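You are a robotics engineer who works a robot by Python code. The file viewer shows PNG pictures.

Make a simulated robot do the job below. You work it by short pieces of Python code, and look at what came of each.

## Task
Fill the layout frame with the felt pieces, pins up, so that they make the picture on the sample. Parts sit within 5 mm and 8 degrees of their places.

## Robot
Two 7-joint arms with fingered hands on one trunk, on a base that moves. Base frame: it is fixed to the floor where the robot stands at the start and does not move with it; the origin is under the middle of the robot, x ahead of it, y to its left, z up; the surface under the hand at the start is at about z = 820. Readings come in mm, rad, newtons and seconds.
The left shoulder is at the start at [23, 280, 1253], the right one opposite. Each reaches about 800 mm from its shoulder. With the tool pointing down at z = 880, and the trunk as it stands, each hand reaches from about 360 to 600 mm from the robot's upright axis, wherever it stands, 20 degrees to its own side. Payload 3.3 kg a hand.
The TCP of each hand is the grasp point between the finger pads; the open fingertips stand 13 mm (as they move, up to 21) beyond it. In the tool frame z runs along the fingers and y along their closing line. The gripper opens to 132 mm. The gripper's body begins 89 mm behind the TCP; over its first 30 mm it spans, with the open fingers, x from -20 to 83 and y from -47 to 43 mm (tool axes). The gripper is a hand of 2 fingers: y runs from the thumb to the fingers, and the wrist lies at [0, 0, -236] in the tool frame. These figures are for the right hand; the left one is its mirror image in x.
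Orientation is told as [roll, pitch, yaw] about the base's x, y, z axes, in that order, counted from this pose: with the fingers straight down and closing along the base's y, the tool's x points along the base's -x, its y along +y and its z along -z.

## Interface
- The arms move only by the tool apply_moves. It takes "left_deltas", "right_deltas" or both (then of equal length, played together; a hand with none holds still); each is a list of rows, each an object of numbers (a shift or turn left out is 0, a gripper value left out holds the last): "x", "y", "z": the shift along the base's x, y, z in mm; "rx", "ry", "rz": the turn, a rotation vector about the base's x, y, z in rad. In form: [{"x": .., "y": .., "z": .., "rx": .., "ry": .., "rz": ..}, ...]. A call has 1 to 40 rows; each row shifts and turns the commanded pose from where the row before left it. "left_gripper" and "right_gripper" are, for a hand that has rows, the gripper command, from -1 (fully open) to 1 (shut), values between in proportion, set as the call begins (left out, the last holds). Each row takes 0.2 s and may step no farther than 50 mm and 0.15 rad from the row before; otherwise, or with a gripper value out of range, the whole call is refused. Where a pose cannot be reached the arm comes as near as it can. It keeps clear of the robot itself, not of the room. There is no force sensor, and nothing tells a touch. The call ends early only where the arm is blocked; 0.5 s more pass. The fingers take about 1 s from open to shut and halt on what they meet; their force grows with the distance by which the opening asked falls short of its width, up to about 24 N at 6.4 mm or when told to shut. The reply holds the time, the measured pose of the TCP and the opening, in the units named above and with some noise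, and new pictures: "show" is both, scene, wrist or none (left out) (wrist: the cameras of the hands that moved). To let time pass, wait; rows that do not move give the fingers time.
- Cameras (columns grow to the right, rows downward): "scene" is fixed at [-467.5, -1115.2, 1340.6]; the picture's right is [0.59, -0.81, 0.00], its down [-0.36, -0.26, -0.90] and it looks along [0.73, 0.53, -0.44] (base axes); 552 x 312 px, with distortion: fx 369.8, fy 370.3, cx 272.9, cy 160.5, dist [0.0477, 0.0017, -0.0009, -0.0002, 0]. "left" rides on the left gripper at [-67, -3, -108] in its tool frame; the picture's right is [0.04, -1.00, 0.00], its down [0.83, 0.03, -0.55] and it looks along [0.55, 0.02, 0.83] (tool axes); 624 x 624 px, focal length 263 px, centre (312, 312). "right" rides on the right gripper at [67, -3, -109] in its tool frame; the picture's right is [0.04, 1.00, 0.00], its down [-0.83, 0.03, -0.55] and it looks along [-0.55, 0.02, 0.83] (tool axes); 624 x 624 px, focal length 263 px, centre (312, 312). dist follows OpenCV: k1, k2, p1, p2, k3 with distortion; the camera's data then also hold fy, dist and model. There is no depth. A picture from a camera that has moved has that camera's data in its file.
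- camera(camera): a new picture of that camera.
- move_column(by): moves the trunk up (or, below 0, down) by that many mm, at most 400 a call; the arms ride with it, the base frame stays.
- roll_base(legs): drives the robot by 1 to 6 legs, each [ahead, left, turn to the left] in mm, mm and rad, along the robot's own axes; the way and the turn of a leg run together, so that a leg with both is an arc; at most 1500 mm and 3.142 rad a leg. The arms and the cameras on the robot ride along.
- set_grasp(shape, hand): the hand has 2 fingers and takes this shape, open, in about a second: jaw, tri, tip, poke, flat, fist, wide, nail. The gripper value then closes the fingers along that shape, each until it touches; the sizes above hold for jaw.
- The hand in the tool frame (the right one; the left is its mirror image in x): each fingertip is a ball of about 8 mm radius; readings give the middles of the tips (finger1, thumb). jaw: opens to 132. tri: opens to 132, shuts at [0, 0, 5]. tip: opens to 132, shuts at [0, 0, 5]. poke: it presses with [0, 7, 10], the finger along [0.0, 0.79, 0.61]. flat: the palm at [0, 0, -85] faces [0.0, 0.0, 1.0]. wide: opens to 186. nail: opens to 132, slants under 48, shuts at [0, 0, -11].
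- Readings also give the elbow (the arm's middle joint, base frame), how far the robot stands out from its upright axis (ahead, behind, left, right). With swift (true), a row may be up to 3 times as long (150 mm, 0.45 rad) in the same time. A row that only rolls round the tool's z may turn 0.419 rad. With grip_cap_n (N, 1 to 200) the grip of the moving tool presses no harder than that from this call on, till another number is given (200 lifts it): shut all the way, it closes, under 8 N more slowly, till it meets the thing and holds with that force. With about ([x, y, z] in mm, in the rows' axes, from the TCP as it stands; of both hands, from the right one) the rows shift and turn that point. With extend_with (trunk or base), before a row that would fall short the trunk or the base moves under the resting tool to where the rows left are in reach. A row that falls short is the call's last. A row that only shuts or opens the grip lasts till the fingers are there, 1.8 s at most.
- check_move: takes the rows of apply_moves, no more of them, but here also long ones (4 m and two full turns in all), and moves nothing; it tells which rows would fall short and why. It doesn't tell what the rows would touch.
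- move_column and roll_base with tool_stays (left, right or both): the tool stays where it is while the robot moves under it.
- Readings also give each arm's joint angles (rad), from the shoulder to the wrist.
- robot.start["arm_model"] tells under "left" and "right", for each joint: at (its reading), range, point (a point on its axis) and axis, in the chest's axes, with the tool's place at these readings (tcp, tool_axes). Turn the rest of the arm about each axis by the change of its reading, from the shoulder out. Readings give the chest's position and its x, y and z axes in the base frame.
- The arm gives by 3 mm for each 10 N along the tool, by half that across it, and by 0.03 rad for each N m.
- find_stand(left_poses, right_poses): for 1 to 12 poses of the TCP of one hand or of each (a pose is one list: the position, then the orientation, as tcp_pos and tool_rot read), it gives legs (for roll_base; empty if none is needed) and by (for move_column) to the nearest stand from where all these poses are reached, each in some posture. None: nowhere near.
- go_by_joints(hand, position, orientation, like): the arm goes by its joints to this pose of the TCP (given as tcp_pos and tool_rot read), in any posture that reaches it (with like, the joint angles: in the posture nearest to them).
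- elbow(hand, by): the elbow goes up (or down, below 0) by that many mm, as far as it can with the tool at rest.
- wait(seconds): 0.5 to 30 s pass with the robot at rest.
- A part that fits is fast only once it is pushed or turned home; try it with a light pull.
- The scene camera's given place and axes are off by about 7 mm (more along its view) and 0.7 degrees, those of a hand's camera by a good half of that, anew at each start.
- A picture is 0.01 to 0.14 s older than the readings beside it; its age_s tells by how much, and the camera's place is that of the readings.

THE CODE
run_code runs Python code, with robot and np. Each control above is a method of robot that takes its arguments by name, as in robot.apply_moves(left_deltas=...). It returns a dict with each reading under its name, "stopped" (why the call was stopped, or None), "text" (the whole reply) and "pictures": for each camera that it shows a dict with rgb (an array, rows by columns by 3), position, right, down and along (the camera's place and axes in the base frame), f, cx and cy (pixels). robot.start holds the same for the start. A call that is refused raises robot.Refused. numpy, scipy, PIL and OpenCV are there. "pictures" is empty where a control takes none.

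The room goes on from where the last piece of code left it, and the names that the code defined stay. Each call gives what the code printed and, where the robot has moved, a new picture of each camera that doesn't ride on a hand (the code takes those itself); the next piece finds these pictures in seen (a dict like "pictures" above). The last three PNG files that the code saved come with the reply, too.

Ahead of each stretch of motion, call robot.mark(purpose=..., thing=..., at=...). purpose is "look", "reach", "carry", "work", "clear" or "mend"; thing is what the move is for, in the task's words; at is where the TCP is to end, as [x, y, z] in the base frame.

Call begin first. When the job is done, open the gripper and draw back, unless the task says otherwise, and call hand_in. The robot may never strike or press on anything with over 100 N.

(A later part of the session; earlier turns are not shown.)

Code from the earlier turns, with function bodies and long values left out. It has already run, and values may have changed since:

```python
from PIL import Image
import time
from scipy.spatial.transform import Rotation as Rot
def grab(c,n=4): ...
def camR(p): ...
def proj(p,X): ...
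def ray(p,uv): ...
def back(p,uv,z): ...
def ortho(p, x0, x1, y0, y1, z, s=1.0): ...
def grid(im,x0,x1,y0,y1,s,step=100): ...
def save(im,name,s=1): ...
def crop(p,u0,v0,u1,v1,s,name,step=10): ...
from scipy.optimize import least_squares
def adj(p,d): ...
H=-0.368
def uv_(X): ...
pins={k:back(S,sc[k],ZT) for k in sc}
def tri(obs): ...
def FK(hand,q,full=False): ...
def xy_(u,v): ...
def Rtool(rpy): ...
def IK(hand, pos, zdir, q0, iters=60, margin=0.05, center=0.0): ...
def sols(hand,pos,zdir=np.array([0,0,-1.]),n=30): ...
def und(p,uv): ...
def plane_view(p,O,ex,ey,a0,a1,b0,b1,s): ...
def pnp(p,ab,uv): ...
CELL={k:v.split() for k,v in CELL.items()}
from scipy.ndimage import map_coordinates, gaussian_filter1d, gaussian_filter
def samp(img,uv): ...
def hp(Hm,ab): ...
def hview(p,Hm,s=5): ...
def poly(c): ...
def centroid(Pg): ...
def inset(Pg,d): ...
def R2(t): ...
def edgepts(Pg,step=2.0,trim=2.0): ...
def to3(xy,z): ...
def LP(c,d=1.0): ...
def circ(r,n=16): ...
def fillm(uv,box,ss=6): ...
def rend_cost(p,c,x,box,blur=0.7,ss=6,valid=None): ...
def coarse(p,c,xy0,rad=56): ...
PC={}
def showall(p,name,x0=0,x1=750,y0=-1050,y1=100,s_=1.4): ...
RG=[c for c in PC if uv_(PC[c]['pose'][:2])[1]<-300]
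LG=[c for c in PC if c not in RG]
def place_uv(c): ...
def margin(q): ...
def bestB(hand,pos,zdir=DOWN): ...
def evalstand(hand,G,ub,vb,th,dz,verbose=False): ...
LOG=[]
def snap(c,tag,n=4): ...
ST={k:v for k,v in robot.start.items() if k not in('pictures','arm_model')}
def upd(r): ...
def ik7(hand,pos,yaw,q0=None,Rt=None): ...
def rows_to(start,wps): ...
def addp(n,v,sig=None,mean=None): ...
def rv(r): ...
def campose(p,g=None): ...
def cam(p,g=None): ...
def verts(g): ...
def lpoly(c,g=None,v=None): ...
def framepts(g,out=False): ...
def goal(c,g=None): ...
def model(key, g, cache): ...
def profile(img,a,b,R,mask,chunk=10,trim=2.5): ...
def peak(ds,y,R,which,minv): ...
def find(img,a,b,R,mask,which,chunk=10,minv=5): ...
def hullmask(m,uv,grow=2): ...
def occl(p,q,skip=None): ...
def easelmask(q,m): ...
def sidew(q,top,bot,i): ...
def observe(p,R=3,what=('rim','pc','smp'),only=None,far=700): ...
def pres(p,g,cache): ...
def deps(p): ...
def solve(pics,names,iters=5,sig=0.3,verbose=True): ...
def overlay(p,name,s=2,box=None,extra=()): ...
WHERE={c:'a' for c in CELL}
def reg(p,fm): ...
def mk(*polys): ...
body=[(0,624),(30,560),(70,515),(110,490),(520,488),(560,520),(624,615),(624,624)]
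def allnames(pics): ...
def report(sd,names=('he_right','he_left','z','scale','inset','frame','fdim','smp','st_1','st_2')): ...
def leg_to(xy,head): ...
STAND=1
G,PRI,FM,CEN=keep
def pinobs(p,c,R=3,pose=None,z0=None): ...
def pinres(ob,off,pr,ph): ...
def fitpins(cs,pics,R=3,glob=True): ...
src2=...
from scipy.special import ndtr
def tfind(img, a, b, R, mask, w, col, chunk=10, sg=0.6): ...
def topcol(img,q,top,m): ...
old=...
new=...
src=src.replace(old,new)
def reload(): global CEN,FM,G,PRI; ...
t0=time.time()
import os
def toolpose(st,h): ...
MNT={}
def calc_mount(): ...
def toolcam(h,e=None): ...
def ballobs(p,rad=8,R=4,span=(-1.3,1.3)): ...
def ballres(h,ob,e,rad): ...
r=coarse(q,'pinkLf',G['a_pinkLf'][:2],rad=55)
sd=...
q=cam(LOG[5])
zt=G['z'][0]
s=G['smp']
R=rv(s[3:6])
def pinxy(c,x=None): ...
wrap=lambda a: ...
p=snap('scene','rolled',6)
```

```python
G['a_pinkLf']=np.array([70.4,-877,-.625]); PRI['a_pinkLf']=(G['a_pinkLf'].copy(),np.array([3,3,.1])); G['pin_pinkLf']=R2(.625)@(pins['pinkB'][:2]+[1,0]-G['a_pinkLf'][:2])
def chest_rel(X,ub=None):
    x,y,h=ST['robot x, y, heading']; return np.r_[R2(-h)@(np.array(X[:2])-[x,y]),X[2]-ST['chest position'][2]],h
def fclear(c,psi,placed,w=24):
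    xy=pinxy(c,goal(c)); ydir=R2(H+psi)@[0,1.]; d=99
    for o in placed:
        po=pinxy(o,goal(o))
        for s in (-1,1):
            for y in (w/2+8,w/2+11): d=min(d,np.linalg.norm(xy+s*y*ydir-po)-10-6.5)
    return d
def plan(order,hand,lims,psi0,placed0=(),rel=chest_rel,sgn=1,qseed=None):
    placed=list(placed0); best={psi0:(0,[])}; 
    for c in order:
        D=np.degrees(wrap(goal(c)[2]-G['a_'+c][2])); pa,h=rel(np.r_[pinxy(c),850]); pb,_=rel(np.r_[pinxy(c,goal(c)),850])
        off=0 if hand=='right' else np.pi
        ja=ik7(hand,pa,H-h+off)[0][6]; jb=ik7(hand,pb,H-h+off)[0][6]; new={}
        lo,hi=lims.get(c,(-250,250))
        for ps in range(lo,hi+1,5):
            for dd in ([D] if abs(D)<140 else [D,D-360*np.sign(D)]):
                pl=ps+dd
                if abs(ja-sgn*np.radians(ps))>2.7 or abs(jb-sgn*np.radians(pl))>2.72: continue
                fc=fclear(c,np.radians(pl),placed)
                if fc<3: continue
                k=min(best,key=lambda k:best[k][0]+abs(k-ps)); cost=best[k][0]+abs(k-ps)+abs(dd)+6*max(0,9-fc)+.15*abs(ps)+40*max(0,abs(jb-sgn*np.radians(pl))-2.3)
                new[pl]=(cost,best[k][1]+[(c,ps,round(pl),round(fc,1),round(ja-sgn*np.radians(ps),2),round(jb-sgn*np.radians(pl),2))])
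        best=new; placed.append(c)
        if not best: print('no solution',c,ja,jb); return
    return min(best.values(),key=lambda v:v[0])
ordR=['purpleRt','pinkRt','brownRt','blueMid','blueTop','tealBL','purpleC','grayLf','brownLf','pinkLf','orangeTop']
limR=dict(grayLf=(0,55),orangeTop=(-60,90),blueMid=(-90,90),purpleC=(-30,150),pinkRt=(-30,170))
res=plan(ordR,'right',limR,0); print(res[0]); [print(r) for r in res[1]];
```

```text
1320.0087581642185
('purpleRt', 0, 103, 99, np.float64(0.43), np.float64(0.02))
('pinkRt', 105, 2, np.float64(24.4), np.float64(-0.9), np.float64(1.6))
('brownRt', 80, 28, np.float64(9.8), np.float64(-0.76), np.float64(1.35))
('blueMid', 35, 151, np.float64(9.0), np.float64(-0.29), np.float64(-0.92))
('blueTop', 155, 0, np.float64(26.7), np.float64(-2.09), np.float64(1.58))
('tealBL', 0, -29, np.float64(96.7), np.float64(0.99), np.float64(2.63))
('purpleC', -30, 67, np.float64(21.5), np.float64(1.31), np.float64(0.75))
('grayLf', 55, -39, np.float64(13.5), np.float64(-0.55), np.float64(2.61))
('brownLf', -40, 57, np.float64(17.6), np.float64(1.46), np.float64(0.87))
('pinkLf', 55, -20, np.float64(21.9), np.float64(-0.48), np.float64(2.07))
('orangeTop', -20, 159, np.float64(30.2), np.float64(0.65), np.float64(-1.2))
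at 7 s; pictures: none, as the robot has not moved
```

```python
UL,VL,THL=80,-300,np.radians(-30)
def relL(X): h=H+THL; return np.r_[R2(-h)@(np.array(X[:2])-xy_(UL,VL)),X[2]-1353],h
ordL=['blueTri','white','yellow','grayC','orangeLf','tealBR','greenBR','purpleLf','greenBL','blueTR']
limL=dict(yellow=(-70,70),greenBR=(-90,90),blueTR=(-150,30))
for o in [ordL,['blueTri','white','yellow','orangeLf','purpleLf','greenBL','grayC','tealBR','greenBR','blueTR'],['yellow','orangeLf','blueTri','white','purpleLf','greenBL','grayC','greenBR','tealBR','blueTR']]:
    rl=plan(o,'left',limL,-60,RG,relL,-1)
    if rl: print(rl[0]); [print('  ',r) for r in rl[1]]
src3=r'''
def Mtrue(h):
    e=G['he_'+h]; R,t=MNT[h]; return R@rv(e[3:]),t+R@e[:3]
def tool_of(p):
    Rc,tc=campose(p); Rm,tm=Mtrue(p['cam']); R=Rc@Rm.T; return R,tc-R@tm
def Rgrip(h,psi,tilt=0.):
    # psi=0: camera on the robot's side; tilt>0 leans the wrist towards the camera's side
    R=Rtool([0,0,H+np.radians(psi)+(0 if h=='right' else np.pi)]); s=1 if h=='right' else -1
    return R@rv(np.array([0,-s*np.radians(tilt),0]))
def yawof(R): y=R[:,1]; return np.arctan2(-y[0],y[1])
def rows_of(Ps,Rs):
    return [dict(zip(('x','y','z','rx','ry','rz'),map(float,np.r_[Ps[i+1]-Ps[i],Rot.from_matrix(Rs[i+1]@Rs[i].T).as_rotvec()]))) for i in range(len(Ps)-1)]
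def arc(R0,p0,R1,p1,ztop=None,dyaw=None,up=0,down=0,vmax=46,wmax=0.145,nmin=0):
    """smooth path: straight up by `up`, over at ztop, straight down by `down`; turns only while high"""
    dy=wrap(yawof(R1)-yawof(R0))
    if dyaw is not None: dy+=2*np.pi*round((dyaw-dy)/(2*np.pi))
    rest=Rot.from_matrix((rv(np.array([0,0,dy]))@R0).T@R1).as_rotvec(); Z=np.array([0,0,1.])
    a=p0+Z*up; b=p1+Z*down; s=np.linspace(0,1,301)[:,None]
    ztop=max(a[2],b[2]) if ztop is None else ztop
    c1=np.r_[a[:2],a[2]+(ztop-a[2])*1.25] if up else a+(b-a)/3; c2=np.r_[b[:2],b[2]+(ztop-b[2])*1.25] if down else a+(b-a)*2/3
    mid=(1-s)**3*a+3*s*(1-s)**2*c1+3*s*s*(1-s)*c2+s**3*b; e=np.linspace(0,1,30)[:,None]
    Pp=np.r_[p0+(a-p0)*e[:-1],mid,b+(p1-b)*e[1:]]; hz=np.r_[0,np.cumsum(np.linalg.norm(np.diff(Pp[:,:2],axis=0),axis=1))]; f=hz/hz[-1] if hz[-1]>20 else np.linspace(0,1,len(Pp))
    dl=np.linalg.norm(np.diff(Pp,axis=0),axis=1); dend=np.minimum(np.cumsum(dl),np.cumsum(dl[::-1])[::-1])
    v=np.minimum(vmax,9+0.55*dend); dt=np.maximum(dl/v,np.diff(f)*np.hypot(dy,np.linalg.norm(rest))/wmax); T=np.r_[0,np.cumsum(dt)]+np.arange(len(Pp))*1e-9
    n=max(nmin,int(np.ceil(T[-1]))); ts=np.linspace(0,T[-1],n+1); Ps=np.stack([np.interp(ts,T,Pp[:,k]) for k in range(3)],1); fs=np.interp(ts,T,f)
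    return Ps,[rv(np.array([0,0,dy*x]))@R0@rv(rest*x) for x in fs]
CUR={}
def chk(**kw):
    t=robot.check_move(**kw)['text']; return t if 'fall short' in t else None
def play(h,Ps,Rs,g=None,check=True,**kw):
    rows=rows_of(Ps,Rs); a={h+'_deltas':rows}
    if check:
        t=chk(**a)
        if t: raise RuntimeError(t)
    if g is not None: a[h+'_gripper']=float(g)
    r=upd(robot.apply_moves(**a,**kw)); CUR[h]=(Rs[-1],Ps[-1].copy())
    if r['stopped']: raise RuntimeError(r['text'])
    return r
def gval(w): return 1-w/66.
def mark(purpose,thing,at): robot.mark(purpose=purpose,thing=thing,at=[float(round(x,1)) for x in at])
def thing(c):
    for k in ['purple','pink','brown','blue','teal','gray','orange','green','yellow','white']:
        if c.startswith(k): return k+' felt piece'
'''
exec(src3)
CUR['right']=tool_of(LOG[5]); CUR['left']=tool_of(LOG[6]); print(CUR)
zt=G['z'][0]
c='purpleRt'; R1=Rgrip('right',0); p1=np.r_[pinxy(c),zt+5+11+5+35]
Pr,Rr=arc(*CUR['right'],R1,p1,down=10,ztop=920); print(np.round(Pr)); print(chk(right_deltas=rows_of(Pr,Rr)))
```

```text
998.4530811927873
   ('blueTri', -45, -80, np.float64(28.7), np.float64(-0.31), np.float64(0.23))
   ('white', -75, -12, np.float64(9.8), np.float64(-0.86), np.float64(1.52))
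   ('yellow', -15, -124, np.float64(25.0), np.float64(-0.0), np.float64(-0.65))
   ('grayC', -125, -36, np.float64(9.9), np.float64(-1.15), np.float64(1.3))
   ('orangeLf', -60, -11, np.float64(9.4), np.float64(-0.4), np.float64(1.48))
   ('tealBR', -10, -27, np.float64(30.8), np.float64(0.31), np.float64(1.67))
   ('greenBR', -30, -2, np.float64(25.7), np.float64(-0.29), np.float64(1.96))
   ('purpleLf', -120, -16, np.float64(8.2), np.float64(-1.0), np.float64(1.59))
   ('greenBL', -15, -107, np.float64(11.6), np.float64(0.33), np.float64(0.26))
   ('blueTR', -105, 42, np.float64(11.8), np.float64(-1.07), np.float64(2.26))
981.0997449887648
   ('blueTri', -35, -70, np.float64(25.2), np.float64(-0.14), np.float64(0.4))
   ('white', -65, -2, np.float64(13.6), np.float64(-0.69), np.float64(1.69))
   ('yellow', 0, -109, np.float64(30.8), np.float64(0.26), np.float64(-0.38))
   ('orangeLf', -110, -61, np.float64(15.8), np.float64(-1.27), np.float64(0.61))
   ('purpleLf', -60, 44, np.float64(3.7), np.float64(0.04), np.float64(2.64))
   ('greenBL', 40, -52, np.float64(11.2), np.float64(1.29), np.float64(1.22))
   ('grayC', -55, 34, np.float64(9.5), np.float64(0.08), np.float64(2.52))
   ('tealBR', 20, 3, np.float64(27.3), np.float64(0.83), np.float64(2.19))
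   ('greenBR', 0, 28, np.float64(19.5), np.float64(0.24), np.float64(2.48))
   ('blueTR', 25, -188, np.float64(23.0), np.float64(1.2), np.float64(-1.76))
986.268662219233
   ('yellow', -60, -169, np.float64(11.9), np.float64(-0.79), np.float64(-1.43))
   ('orangeLf', -170, -121, np.float64(8.9), np.float64(-2.32), np.float64(-0.44))
   ('blueTri', -120, -155, np.float64(8.2), np.float64(-1.62), np.float64(-1.08))
   ('white', -170, -107, np.float64(10.1), np.float64(-2.52), np.float64(-0.14))
   ('purpleLf', -125, -21, np.float64(10.2), np.float64(-1.09), np.float64(1.51))
   ('greenBL', -25, -117, np.float64(15.0), np.float64(0.16), np.float64(0.09))
   ('grayC', -120, -31, np.float64(8.1), np.float64(-1.06), np.float64(1.38))
   ('greenBR', -30, -2, np.float64(30.6), np.float64(-0.29), np.float64(1.96))
   ('tealBR', 0, -17, np.float64(27.0), np.float64(0.48), np.float64(1.84))
   ('blueTR', -15, -228, np.float64(12.2), np.float64(0.5), np.float64(-2.45))
{'right': (array([[-0.933,  0.359,  0.001],
       [ 0.359,  0.933,  0.001],
       [-0.   ,  0.001, -1.   ]]), array([ 261.125, -743.479,  974.778])), 'left': (array([[-0.988, -0.153, -0.003],
       [-0.153,  0.988,  0.002],
       [ 0.003,  0.002, -1.   ]]), array([ 251.534, -288.875, 1194.35 ]))}
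[[ 261. -743.  975.]
 [ 258. -754.  970.]
 [ 252. -772.  963.]
 [ 242. -805.  952.]
 [ 228. -846.  938.]
 [ 215. -886.  923.]
 [ 206. -914.  904.]
 [ 203. -923.  886.]
 [ 203. -923.  875.]]
None
at 7 s; pictures: scene
```

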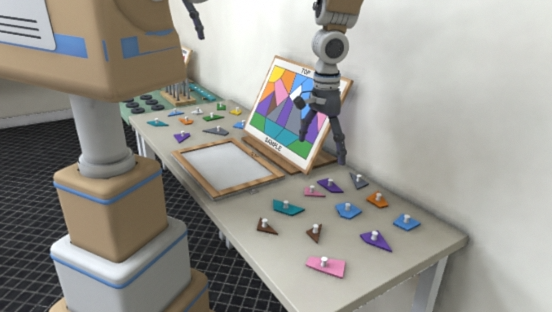

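```python
x,y,hd=ST['robot x, y, heading']
pl1=np.r_[R2(hd)@[270,410]+[x,y],990]; Rl1=Rtool([0,0,hd+np.radians(165)])
Pl,Rl=arc(*CUR['left'],Rl1,pl1,dyaw=np.radians(165)); n=len(Pl)-1; print(n)
Pr,Rr=arc(*CUR['right'],R1,p1,down=10,ztop=920,nmin=n)
print(robot.check_move(left_deltas=rows_of(Pl,Rl),right_deltas=rows_of(Pr,Rr))['text'])
print(np.round(uv_(Pl))[::4],Pl[::4,2])
```

```text
22
every row is in reach
left fingertips at the last pose, as now bent (base frame): [[161.0, 67.0, 985.0], [178.0, 215.0, 985.0]]
right fingertips at the last pose, as now bent (base frame): [[230.0, -853.0, 870.0], [177.0, -991.0, 870.0]]
[[ 339. -179.]
 [ 302. -119.]
 [ 258.  -48.]
 [ 214.   24.]
 [ 170.   95.]
 [ 126.  167.]] [1194.35  1161.142 1121.732 1082.323 1042.913 1003.504]
at 7 s; pictures: scene
```

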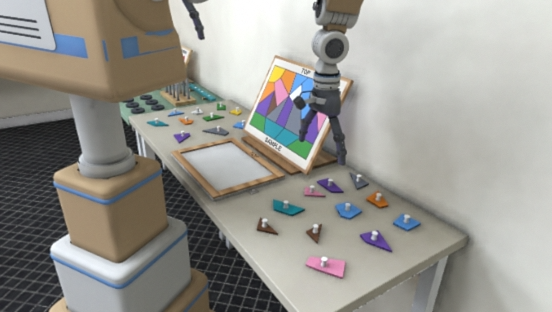

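```python
WOPEN=25
mark('reach',thing(c),p1)
r=upd(robot.apply_moves(left_deltas=rows_of(Pl,Rl),right_deltas=rows_of(Pr,Rr),right_gripper=gval(WOPEN),left_gripper=gval(WOPEN))); print(r['text'])
CUR['right']=(Rr[-1],Pr[-1]);CUR['left']=(Rl[-1],Pl[-1]); print(p1)
pr=snap('right','pre_'+c);reg(pr,'narrow');pl=snap('left','park');reg(pl,'narrow')
crop(pr,0,0,624,624,2,'a.png',20);crop(pl,0,0,624,624,2,'b.png',20)
```

```text
time_s: 12.4
left_tcp_pos: [171.4, 139.0, 990.6]
left_tool_rot: [-0.001, -0.006, 3.031]
left_width: 24.4
left_shape: jaw
left_fingertips: [[0.2, 21.6, 4.9], [0.3, -21.0, 4.8]]
left_joint angles: [1.824, 1.222, -2.162, 2.155, -1.229, -0.12, 0.621]
left_elbow: [23.3, 253.3, 1368.2]
right_tcp_pos: [202.5, -921.4, 875.1]
right_tool_rot: [-0.002, 0.0, -0.367]
right_width: 23.9
right_shape: jaw
right_fingertips: [[0.2, 20.2, 5.1], [0.5, -21.0, 4.3]]
right_joint angles: [-0.318, 1.641, -0.735, 1.461, -0.52, 0.161, 0.487]
right_elbow: [94.4, -865.2, 1348.2]
left joints allow a turn about the tool's z of: [3.665, -2.269]
right joints allow a turn about the tool's z of: [2.443, -3.84]
trunk travel left (down, up): [-635.0, 126.0]
robot x, y, heading: [-33.0, -307.3, 0.15]
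stands out: [332.0, 281.0, 616.0, 702.0]
chest position: [-30.8, -307.1, 1352.9]
chest axes: [[0.9883, 0.1527, -0.0046], [-0.1527, 0.9883, 0.0007], [0.0046, 0.0, 1.0]]
[ 203.399 -923.32   874.527]
at 12 s; pictures: scene, a.png, b.png
```

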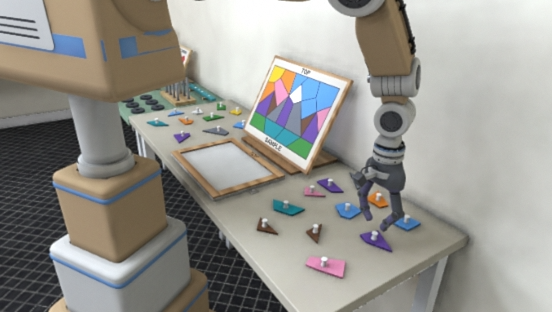

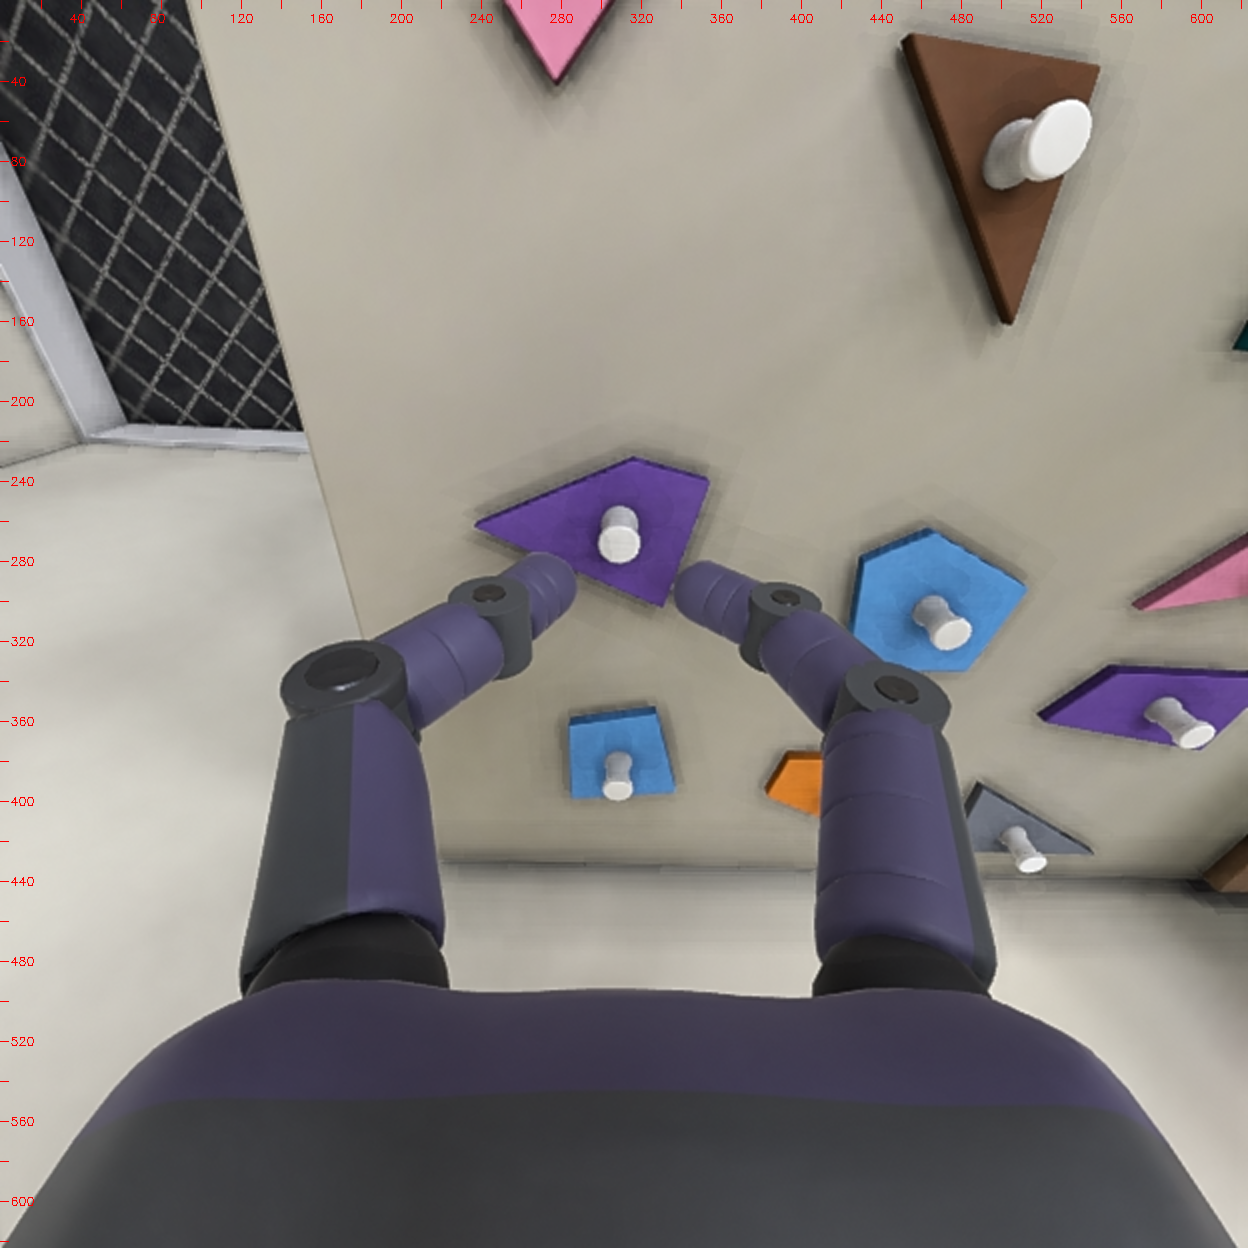

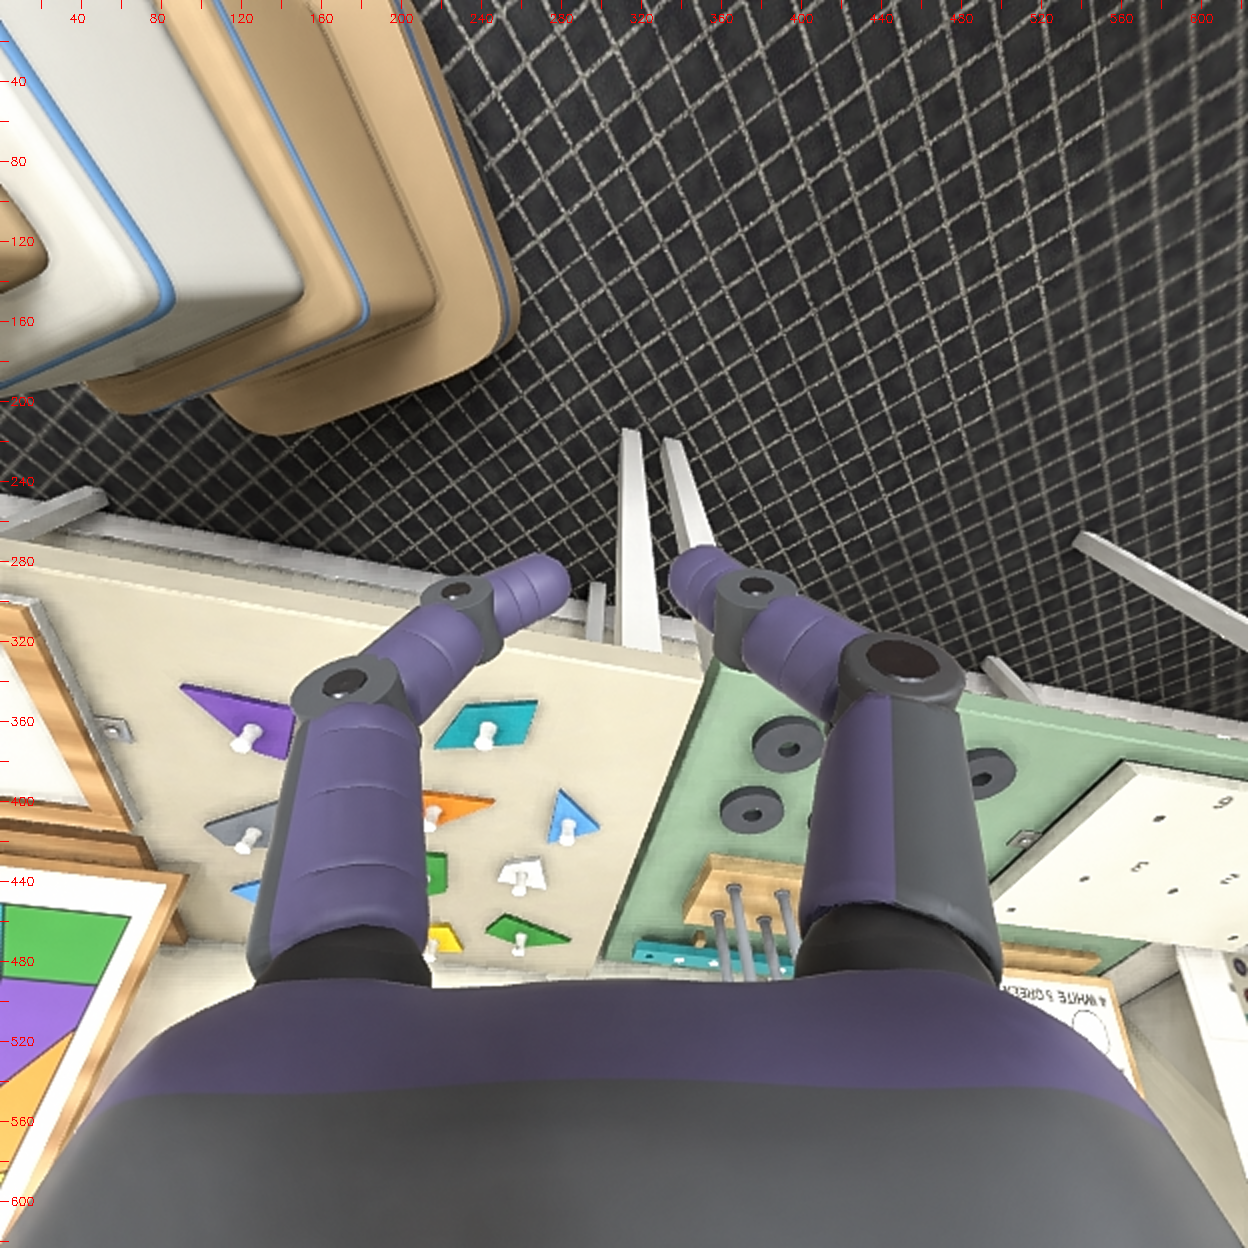

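```python
FM['right','narrow']=mk(body,[(120,500),(120,480),(143,360),(139,338),(156,320),(186,318),(222,299),(230,288),(252,286),(265,275),(280,277),(289,290),(286,304),(267,319),(266,330),(252,340),(210,367),(215,400),(224,470),(226,500)],
  [(405,500),(406,465),(411,370),(372,333),(368,324),(340,310),(336,295),(346,280),(358,279),(384,290),(402,291),(412,302),(411,309),(437,329),(460,333),(475,348),(473,365),(498,480),(498,500)])
def mirror(m): return np.roll(m[:,::-1],(-4,-1),(0,1)).copy()|np.pad(np.ones((10,624),np.uint8),((614,0),(0,0)))
FM['left','narrow']=mirror(FM['right','narrow'])
def newpic(p,Rs=(6,3,2),free=(),verbose=True,**kw):
    for R in Rs:
        observe(p,R,**kw); sd=solve([p],['n_%d'%p['id']]+list(free),2,verbose=verbose and R==Rs[-1])
    return sd
for p in LOG: PRI['n_%d'%p['id']]=(np.zeros(6),np.array([.7,.7,.7,.001,.001,.001]))
def reg(p,fm):
    p['id']=len([x for x in LOG if 'id' in x]); p['fm']=fm; p['where']=dict(WHERE); p['stand']=STAND
    p['tcp']=np.array(p['st'][p['cam']+'_tcp_pos'],float); addp('n_%d'%p['id'],np.zeros(6),[.7,.7,.7,.001,.001,.001])
G['a_white'][2]=coarse(cam(pl),'white',G['a_white'][:2],rad=45)[0][1][2]; print(np.degrees(G['a_white'][2]))
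newpic(pr);newpic(pl)
for R in [3,2]:
    for p in (pr,pl): observe(p,R)
    sd=solve(LOG,allnames(LOG),2)
report(sd); print(G['n_7'],G['n_8'])
print(fitpins(list(CELL),LOG,2.5),G['pr'],G['ph'])
calc_mount()
for h,pp in [('right',pr)]:
    ob=ballobs(pp,8,4,(-1.0,1.0)); e=G['he_'+h]
    print(np.round(ballres(h,ob,e,8),2))
    s=least_squares(lambda x:ballres(h,ob,np.r_[x[:2],e[2:]],x[2]),np.r_[e[:2],8],loss='cauchy',f_scale=.2); print(s.x)
q=toolcam('right')
for uv in [(244.5,296.5),(393,298.5),(171,333),(448,344.5)]:
    d=ray(q,uv); print(np.round([q['position']+d*(xx-q['position'][0])/d[0] for xx in (10,13)],1))
def tipcirc(p):
    R,t=tool_of(p); q=cam(p); out=[]
    for cc in np.array(p['st'][p['cam']+'_fingertips']):
        X=t+R@cc; d=X-q['position']; d/=np.linalg.norm(d); e1=np.cross(d,[0,0,1]);e1/=np.linalg.norm(e1); out.append((X+circ(8,24)@np.array([e1,np.cross(d,e1)]),(255,255,0)))
    return out
overlay(pr,'a.png',5,(210,200,500,420),tipcirc(pr)); overlay(pl,'b.png',4,(0,260,340,500),tipcirc(pl))
print(tool_of(pr),p1,pinxy(c))
```

```text
-63.80852661449171
fit [(7, 172, 0.12)]
fit [(8, 82, 0.1)]
fit [(0, 91, 0.05), (1, 313, 0.04), (2, 309, 0.06), (3, 101, 0.08), (4, 281, 0.06), (5, 244, 0.06), (6, 166, 0.06), (7, 126, 0.08), (8, 74, 0.06)]
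fit [(0, 91, 0.05), (1, 313, 0.04), (2, 309, 0.06), (3, 101, 0.08), (4, 281, 0.06), (5, 244, 0.05), (6, 166, 0.06), (7, 167, 0.06), (8, 81, 0.06)]
he_right [ 0.385  1.063 -2.186  0.006  0.005 -0.004] +- [0.586 0.645 0.867 0.001 0.001 0.001]
he_left [ 2.273  1.442 -2.792 -0.006 -0.004  0.002] +- [0.479 0.629 0.804 0.001 0.001 0.001]
z [818.119   5.103   8.016  13.228] +- [0.949 0.067 0.176 0.132]
scale [1.    0.998] +- [0.003 0.004]
inset [0.546] +- [0.066]
frame [ 265.453 -426.058   -1.939] +- [0.679 0.611 0.001]
fdim [271.764 181.813  21.483] +- [0.302 0.214 0.061]
smp [ 493.118 -337.357  866.194    0.708   -1.036   -1.725    1.219    1.223] +- [0.714 0.653 0.951 0.001 0.001 0.001 0.001 0.001]
st_1 [ 0.606 -0.536  0.039  0.     0.    -0.   ] +- [0.526 0.511 0.262 0.    0.    0.001]
[-0.267  0.309  0.473  0.001 -0.     0.   ] [ 0.149 -0.068  0.249 -0.001 -0.     0.   ]
{'tealBL': ([-0.6, -2.0], 34, 0.13), 'tealBR': ([-2.0, -1.1], 92, 0.14), 'purpleLf': ([-5.2, -2.3], 114, 0.15), 'brownLf': ([-1.0, -0.3], 22, 0.15), 'grayLf': ([-0.5, 0.0], 44, 0.16), 'purpleC': ([0.3, 1.9], 57, 0.11), 'grayC': ([-4.3, 4.5], 108, 0.15), 'brownRt': ([-1.5, -0.0], 47, 0.28), 'purpleRt': ([3.1, -1.5], 55, 0.19), 'pinkRt': ([-0.4, -0.0], 28, 0.11), 'orangeLf': ([1.5, 3.4], 65, 0.17), 'blueMid': ([-0.5, 0.4], 44, 0.25), 'blueTR': ([-1.8, -3.0], 64, 0.17), 'blueTop': ([-2.1, 1.1], 58, 0.14), 'blueTri': ([-0.3, -0.2], 57, 0.22), 'orangeTop': ([-4.1, 1.7], 22, 0.12), 'yellow': ([4.9, -2.7], 22, 0.52)} [5.406 6.135] [17.14]
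left [ -66.178   -2.769 -108.717] [0.724 0.601 1.173] [0.    0.002 0.001]
right [  64.859   -3.498 -109.066] [0.836 0.421 0.78 ] [0.001 0.001 0.001]
[-0.95 -1.13 -1.02 -0.85 -0.73 -0.55 -0.46 -0.37 -0.37 -0.54 -0.67 -0.39 -0.34 -0.06 -0.54]
[-0.297  2.024  6.524]
[[ 10.  -28.  -17.6]
 [ 13.  -26.6 -22.7]]
[[ 10.   34.4 -14.4]
 [ 13.   32.4 -19.7]]
[[ 10.  -46.6 -43. ]
 [ 13.  -44.2 -46.7]]
[[ 10.   45.2 -44. ]
 [ 13.   42.6 -47.7]]
(array([[-0.933,  0.359,  0.   ],
       [ 0.359,  0.933, -0.001],
       [-0.001, -0.001, -1.   ]]), array([ 203.826, -921.552,  875.098])) [ 203.399 -923.32   874.527] [ 204.988 -923.219]
at 12 s; pictures: a.png, b.png
```

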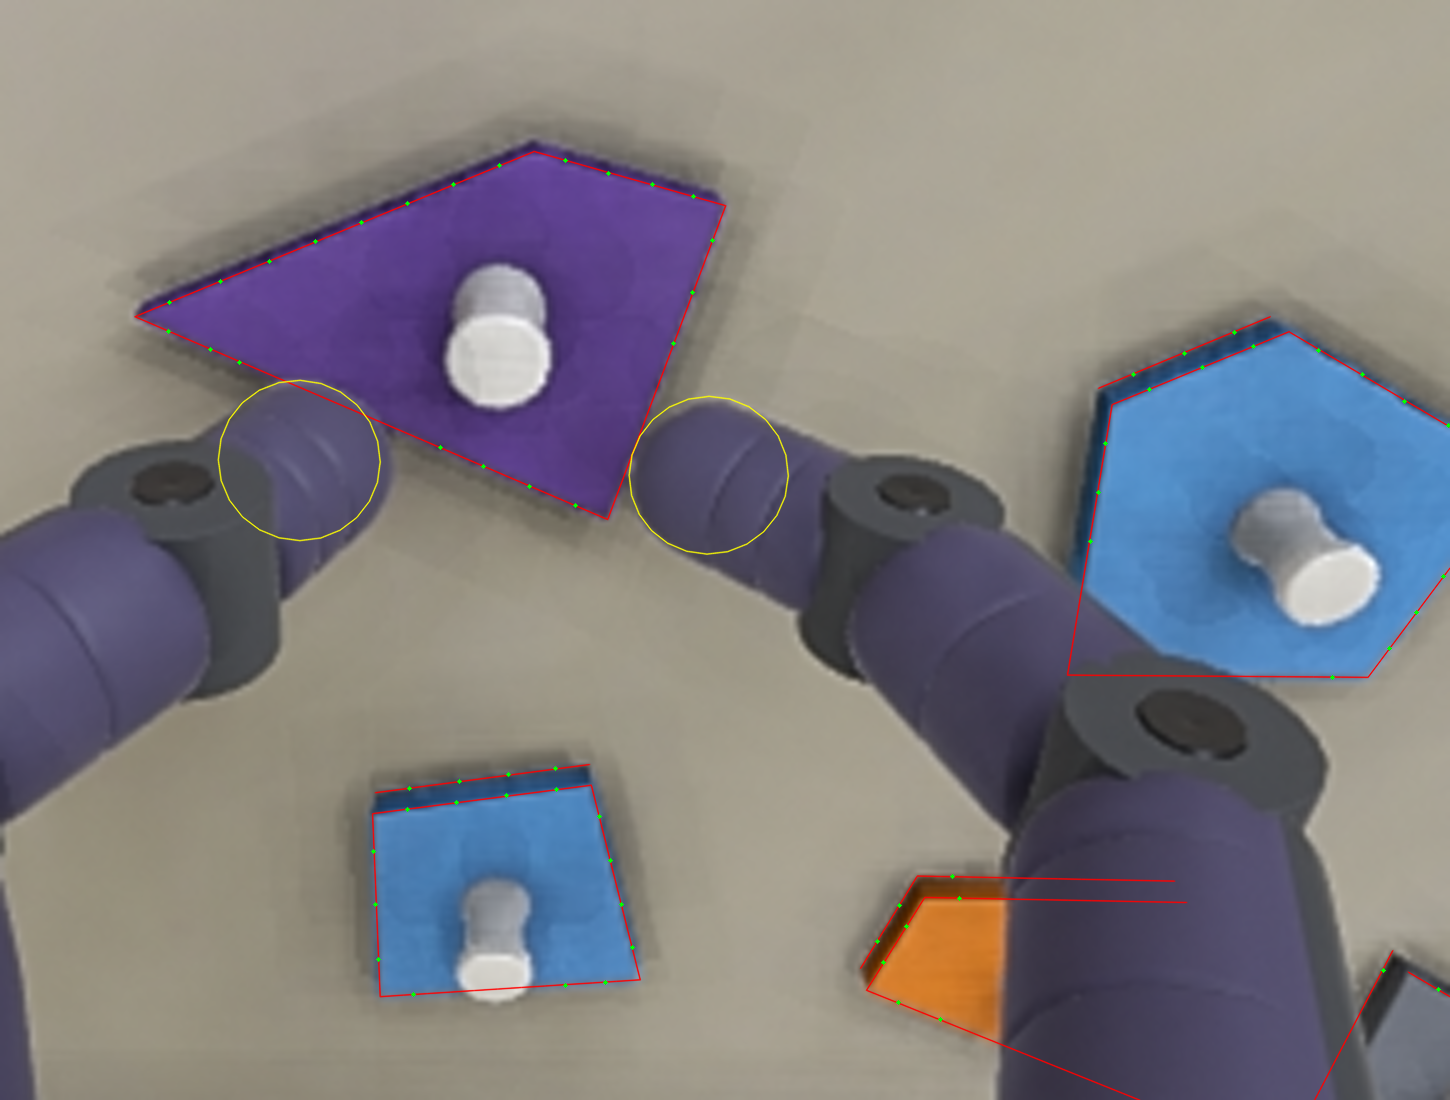

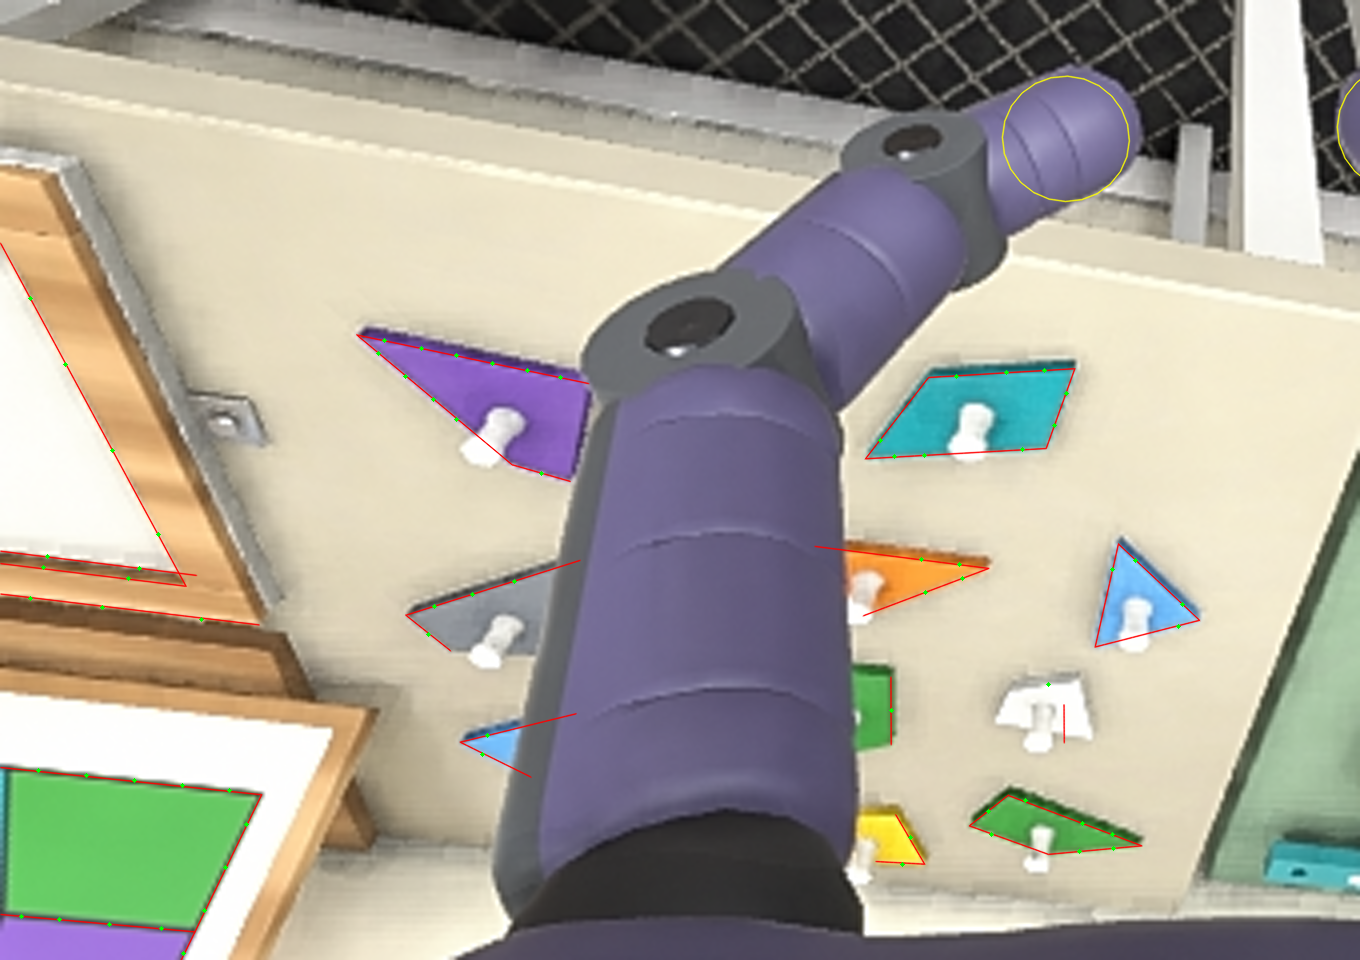

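```python
GP={'right':np.array([0.3,0.1,4.7]),'left':np.array([0.25,-0.1,4.8])}  # middle between the fingertips, tool frame
HG=11.2
def line(R0,p0,R1,p1,fr,fl=None):
    fl=fr if fl is None else fl; w=Rot.from_matrix(R1@R0.T).as_rotvec(); d=p1-p0
    return np.array([p0]+[p0+d*[b,b,a] for a,b in zip(fr,fl)]),[R0]+[rv(w*b)@R0 for b in fl]
def descend_pick(h,c,p,psi,tilt=0):
    R0,p0=tool_of(p); R1=Rgrip(h,psi,tilt); tgt=np.r_[pinxy(c),G['z'][0]+G['z'][1]+HG]-R1@GP[h]
    mark('reach',thing(c),tgt); Ps,Rs=line(R0,p0,R1,tgt,[.3,.65,.9,1],[.7,1,1,1]); play(h,Ps,Rs); return tgt
tgt=descend_pick('right',c,pr,0); print(ST['text'])
p2=snap('right','down_'+c);reg(p2,'narrow'); newpic(p2); print(tool_of(p2),tgt,G['n_%d'%p2['id']])
overlay(p2,'a.png',6,(210,220,410,380),tipcirc(p2))
```

```text
time_s: 13.5
left_tcp_pos: [171.2, 139.4, 990.5]
left_tool_rot: [-0.001, -0.006, 3.031]
left_width: 24.4
left_shape: jaw
left_fingertips: [[0.2, 21.6, 4.9], [0.3, -21.0, 4.8]]
left_joint angles: [1.824, 1.222, -2.162, 2.154, -1.229, -0.12, 0.621]
left_elbow: [23.2, 250.8, 1367.9]
right_tcp_pos: [204.7, -924.1, 839.8]
right_tool_rot: [-0.002, 0.0, -0.367]
right_width: 24.0
right_shape: jaw
right_fingertips: [[0.2, 20.2, 5.1], [0.5, -21.0, 4.3]]
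right_joint angles: [-0.237, 1.459, -0.663, 1.283, -0.667, 0.117, 0.316]
right_elbow: [82.7, -861.4, 1300.4]
right joints allow a turn about the tool's z of: [6.283, -3.316]
trunk travel left (down, up): [-635.0, 126.0]
robot x, y, heading: [-33.0, -307.3, 0.15]
stands out: [332.0, 281.0, 616.0, 706.0]
chest position: [-31.1, -306.7, 1353.0]
chest axes: [[0.9883, 0.1526, -0.0044], [-0.1526, 0.9883, 0.0004], [0.0044, 0.0002, 1.0]]
fit [(9, 159, 0.1)]
(array([[-0.933,  0.36 , -0.001],
       [ 0.36 ,  0.933, -0.001],
       [ 0.001, -0.002, -1.   ]]), array([ 205.158, -925.188,  839.965])) [ 205.232 -923.42   839.121] [-0.782  0.851  0.128  0.001 -0.    -0.001]
at 14 s; pictures: scene, a.png
```

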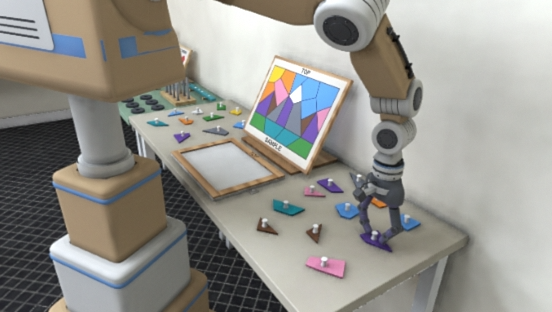

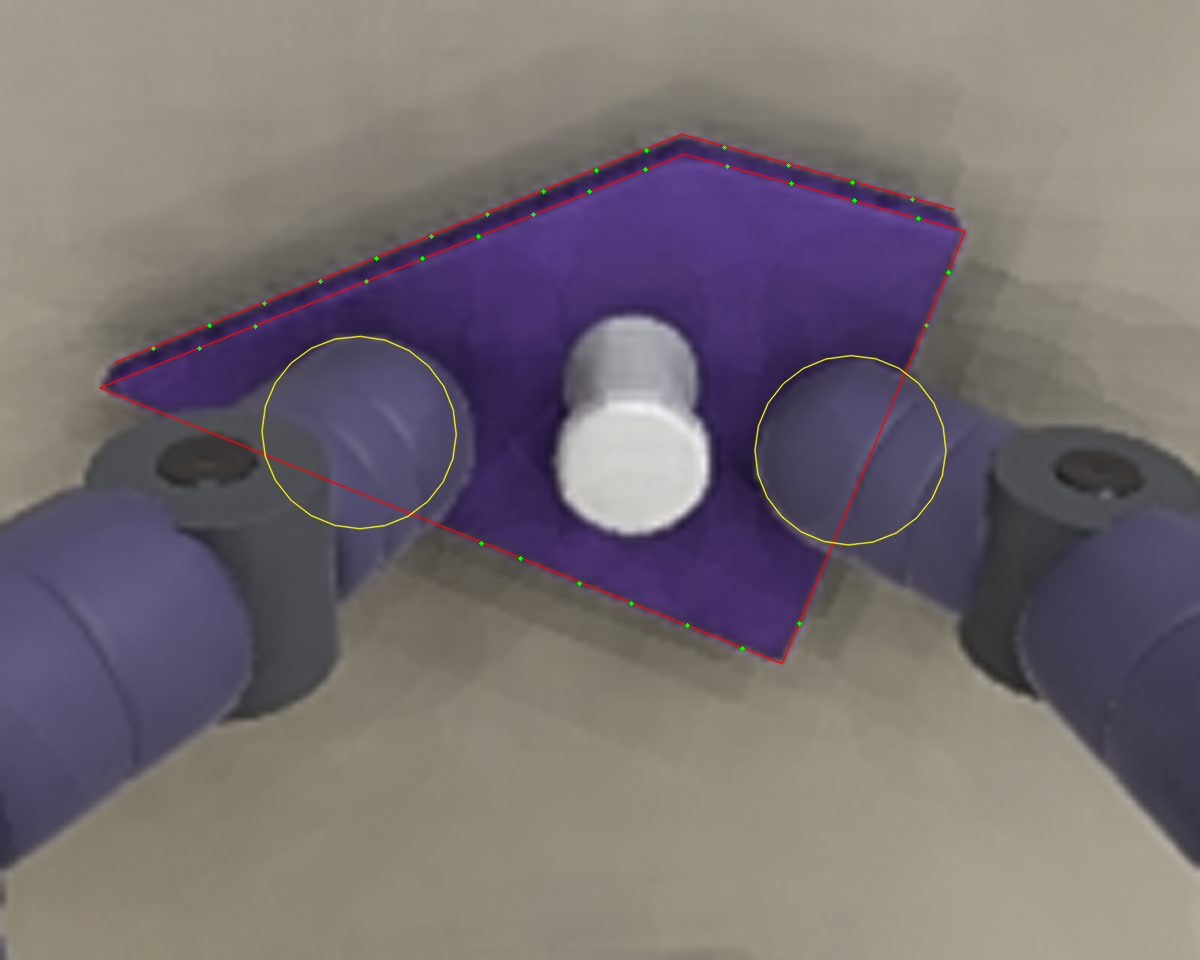

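```python
p2b=snap('right','down2_'+c);reg(p2b,'narrow'); newpic(p2b); print(tool_of(p2b)[1],p2b['position']-p2['position'])
R0_,p0_=tool_of(p2b)
Ps,Rs=line(R0_,p0_,R0_,tgt-[0,0,.3],[1]); print(Ps[1]-Ps[0]); r=play('right',Ps,Rs); print(r['time_s'],r['right_tcp_pos'],r['right_joint angles'])
p3=snap('right','down3_'+c);reg(p3,'narrow'); newpic(p3); print(tool_of(p3)[1],Ps[-1],G['n_%d'%p3['id']])
r=upd(robot.apply_moves(right_deltas=[{}],right_gripper=1,grip_cap_n=10)); print(r['text'])
p4=snap('right','grip_'+c);reg(p4,'narrow')
overlay(p4,'a.png',6,(210,220,410,380),tipcirc(p4)+[(model(('pc',c,'a','top'),G,{}),(255,0,0))])
crop(p4,100,220,520,520,3,'b.png',10)
```

```text
fit [(10, 159, 0.1)]
[ 205.158 -925.189  839.963] [0. 0. 0.]
[ 0.074  1.769 -1.142]
14.2 [205.4, -923.2, 839.2] [-0.232, 1.454, -0.661, 1.286, -0.672, 0.106, 0.316]
fit [(11, 162, 0.1)]
[ 205.573 -924.169  839.516] [ 205.232 -923.42   838.821] [ 0.563  0.978 -0.766 -0.001 -0.001  0.001]
time_s: 15.0
left_tcp_pos: [170.8, 138.6, 990.0]
left_tool_rot: [-0.001, -0.006, 3.031]
left_width: 24.4
left_shape: jaw
left_fingertips: [[0.2, 21.6, 4.9], [0.3, -21.0, 4.8]]
left_joint angles: [1.824, 1.222, -2.162, 2.154, -1.229, -0.12, 0.621]
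left_elbow: [23.2, 250.8, 1367.9]
right_tcp_pos: [206.8, -922.2, 840.6]
right_tool_rot: [0.003, -0.003, -0.366]
right_width: 12.9
right_shape: jaw
right_fingertips: [[0.7, 13.7, 5.4], [0.7, -13.8, 3.9]]
right_joint angles: [-0.234, 1.456, -0.661, 1.285, -0.668, 0.113, 0.316]
right_elbow: [81.5, -863.0, 1299.3]
right joints allow a turn about the tool's z of: [6.283, -3.316]
trunk travel left (down, up): [-635.0, 126.0]
robot x, y, heading: [-32.9, -307.3, 0.15]
stands out: [332.0, 281.0, 616.0, 701.0]
chest position: [-30.5, -304.9, 1351.9]
chest axes: [[0.9883, 0.1527, -0.0044], [-0.1527, 0.9883, 0.0001], [0.0044, 0.0006, 1.0]]
at 15 s; pictures: scene, a.png, b.png
```

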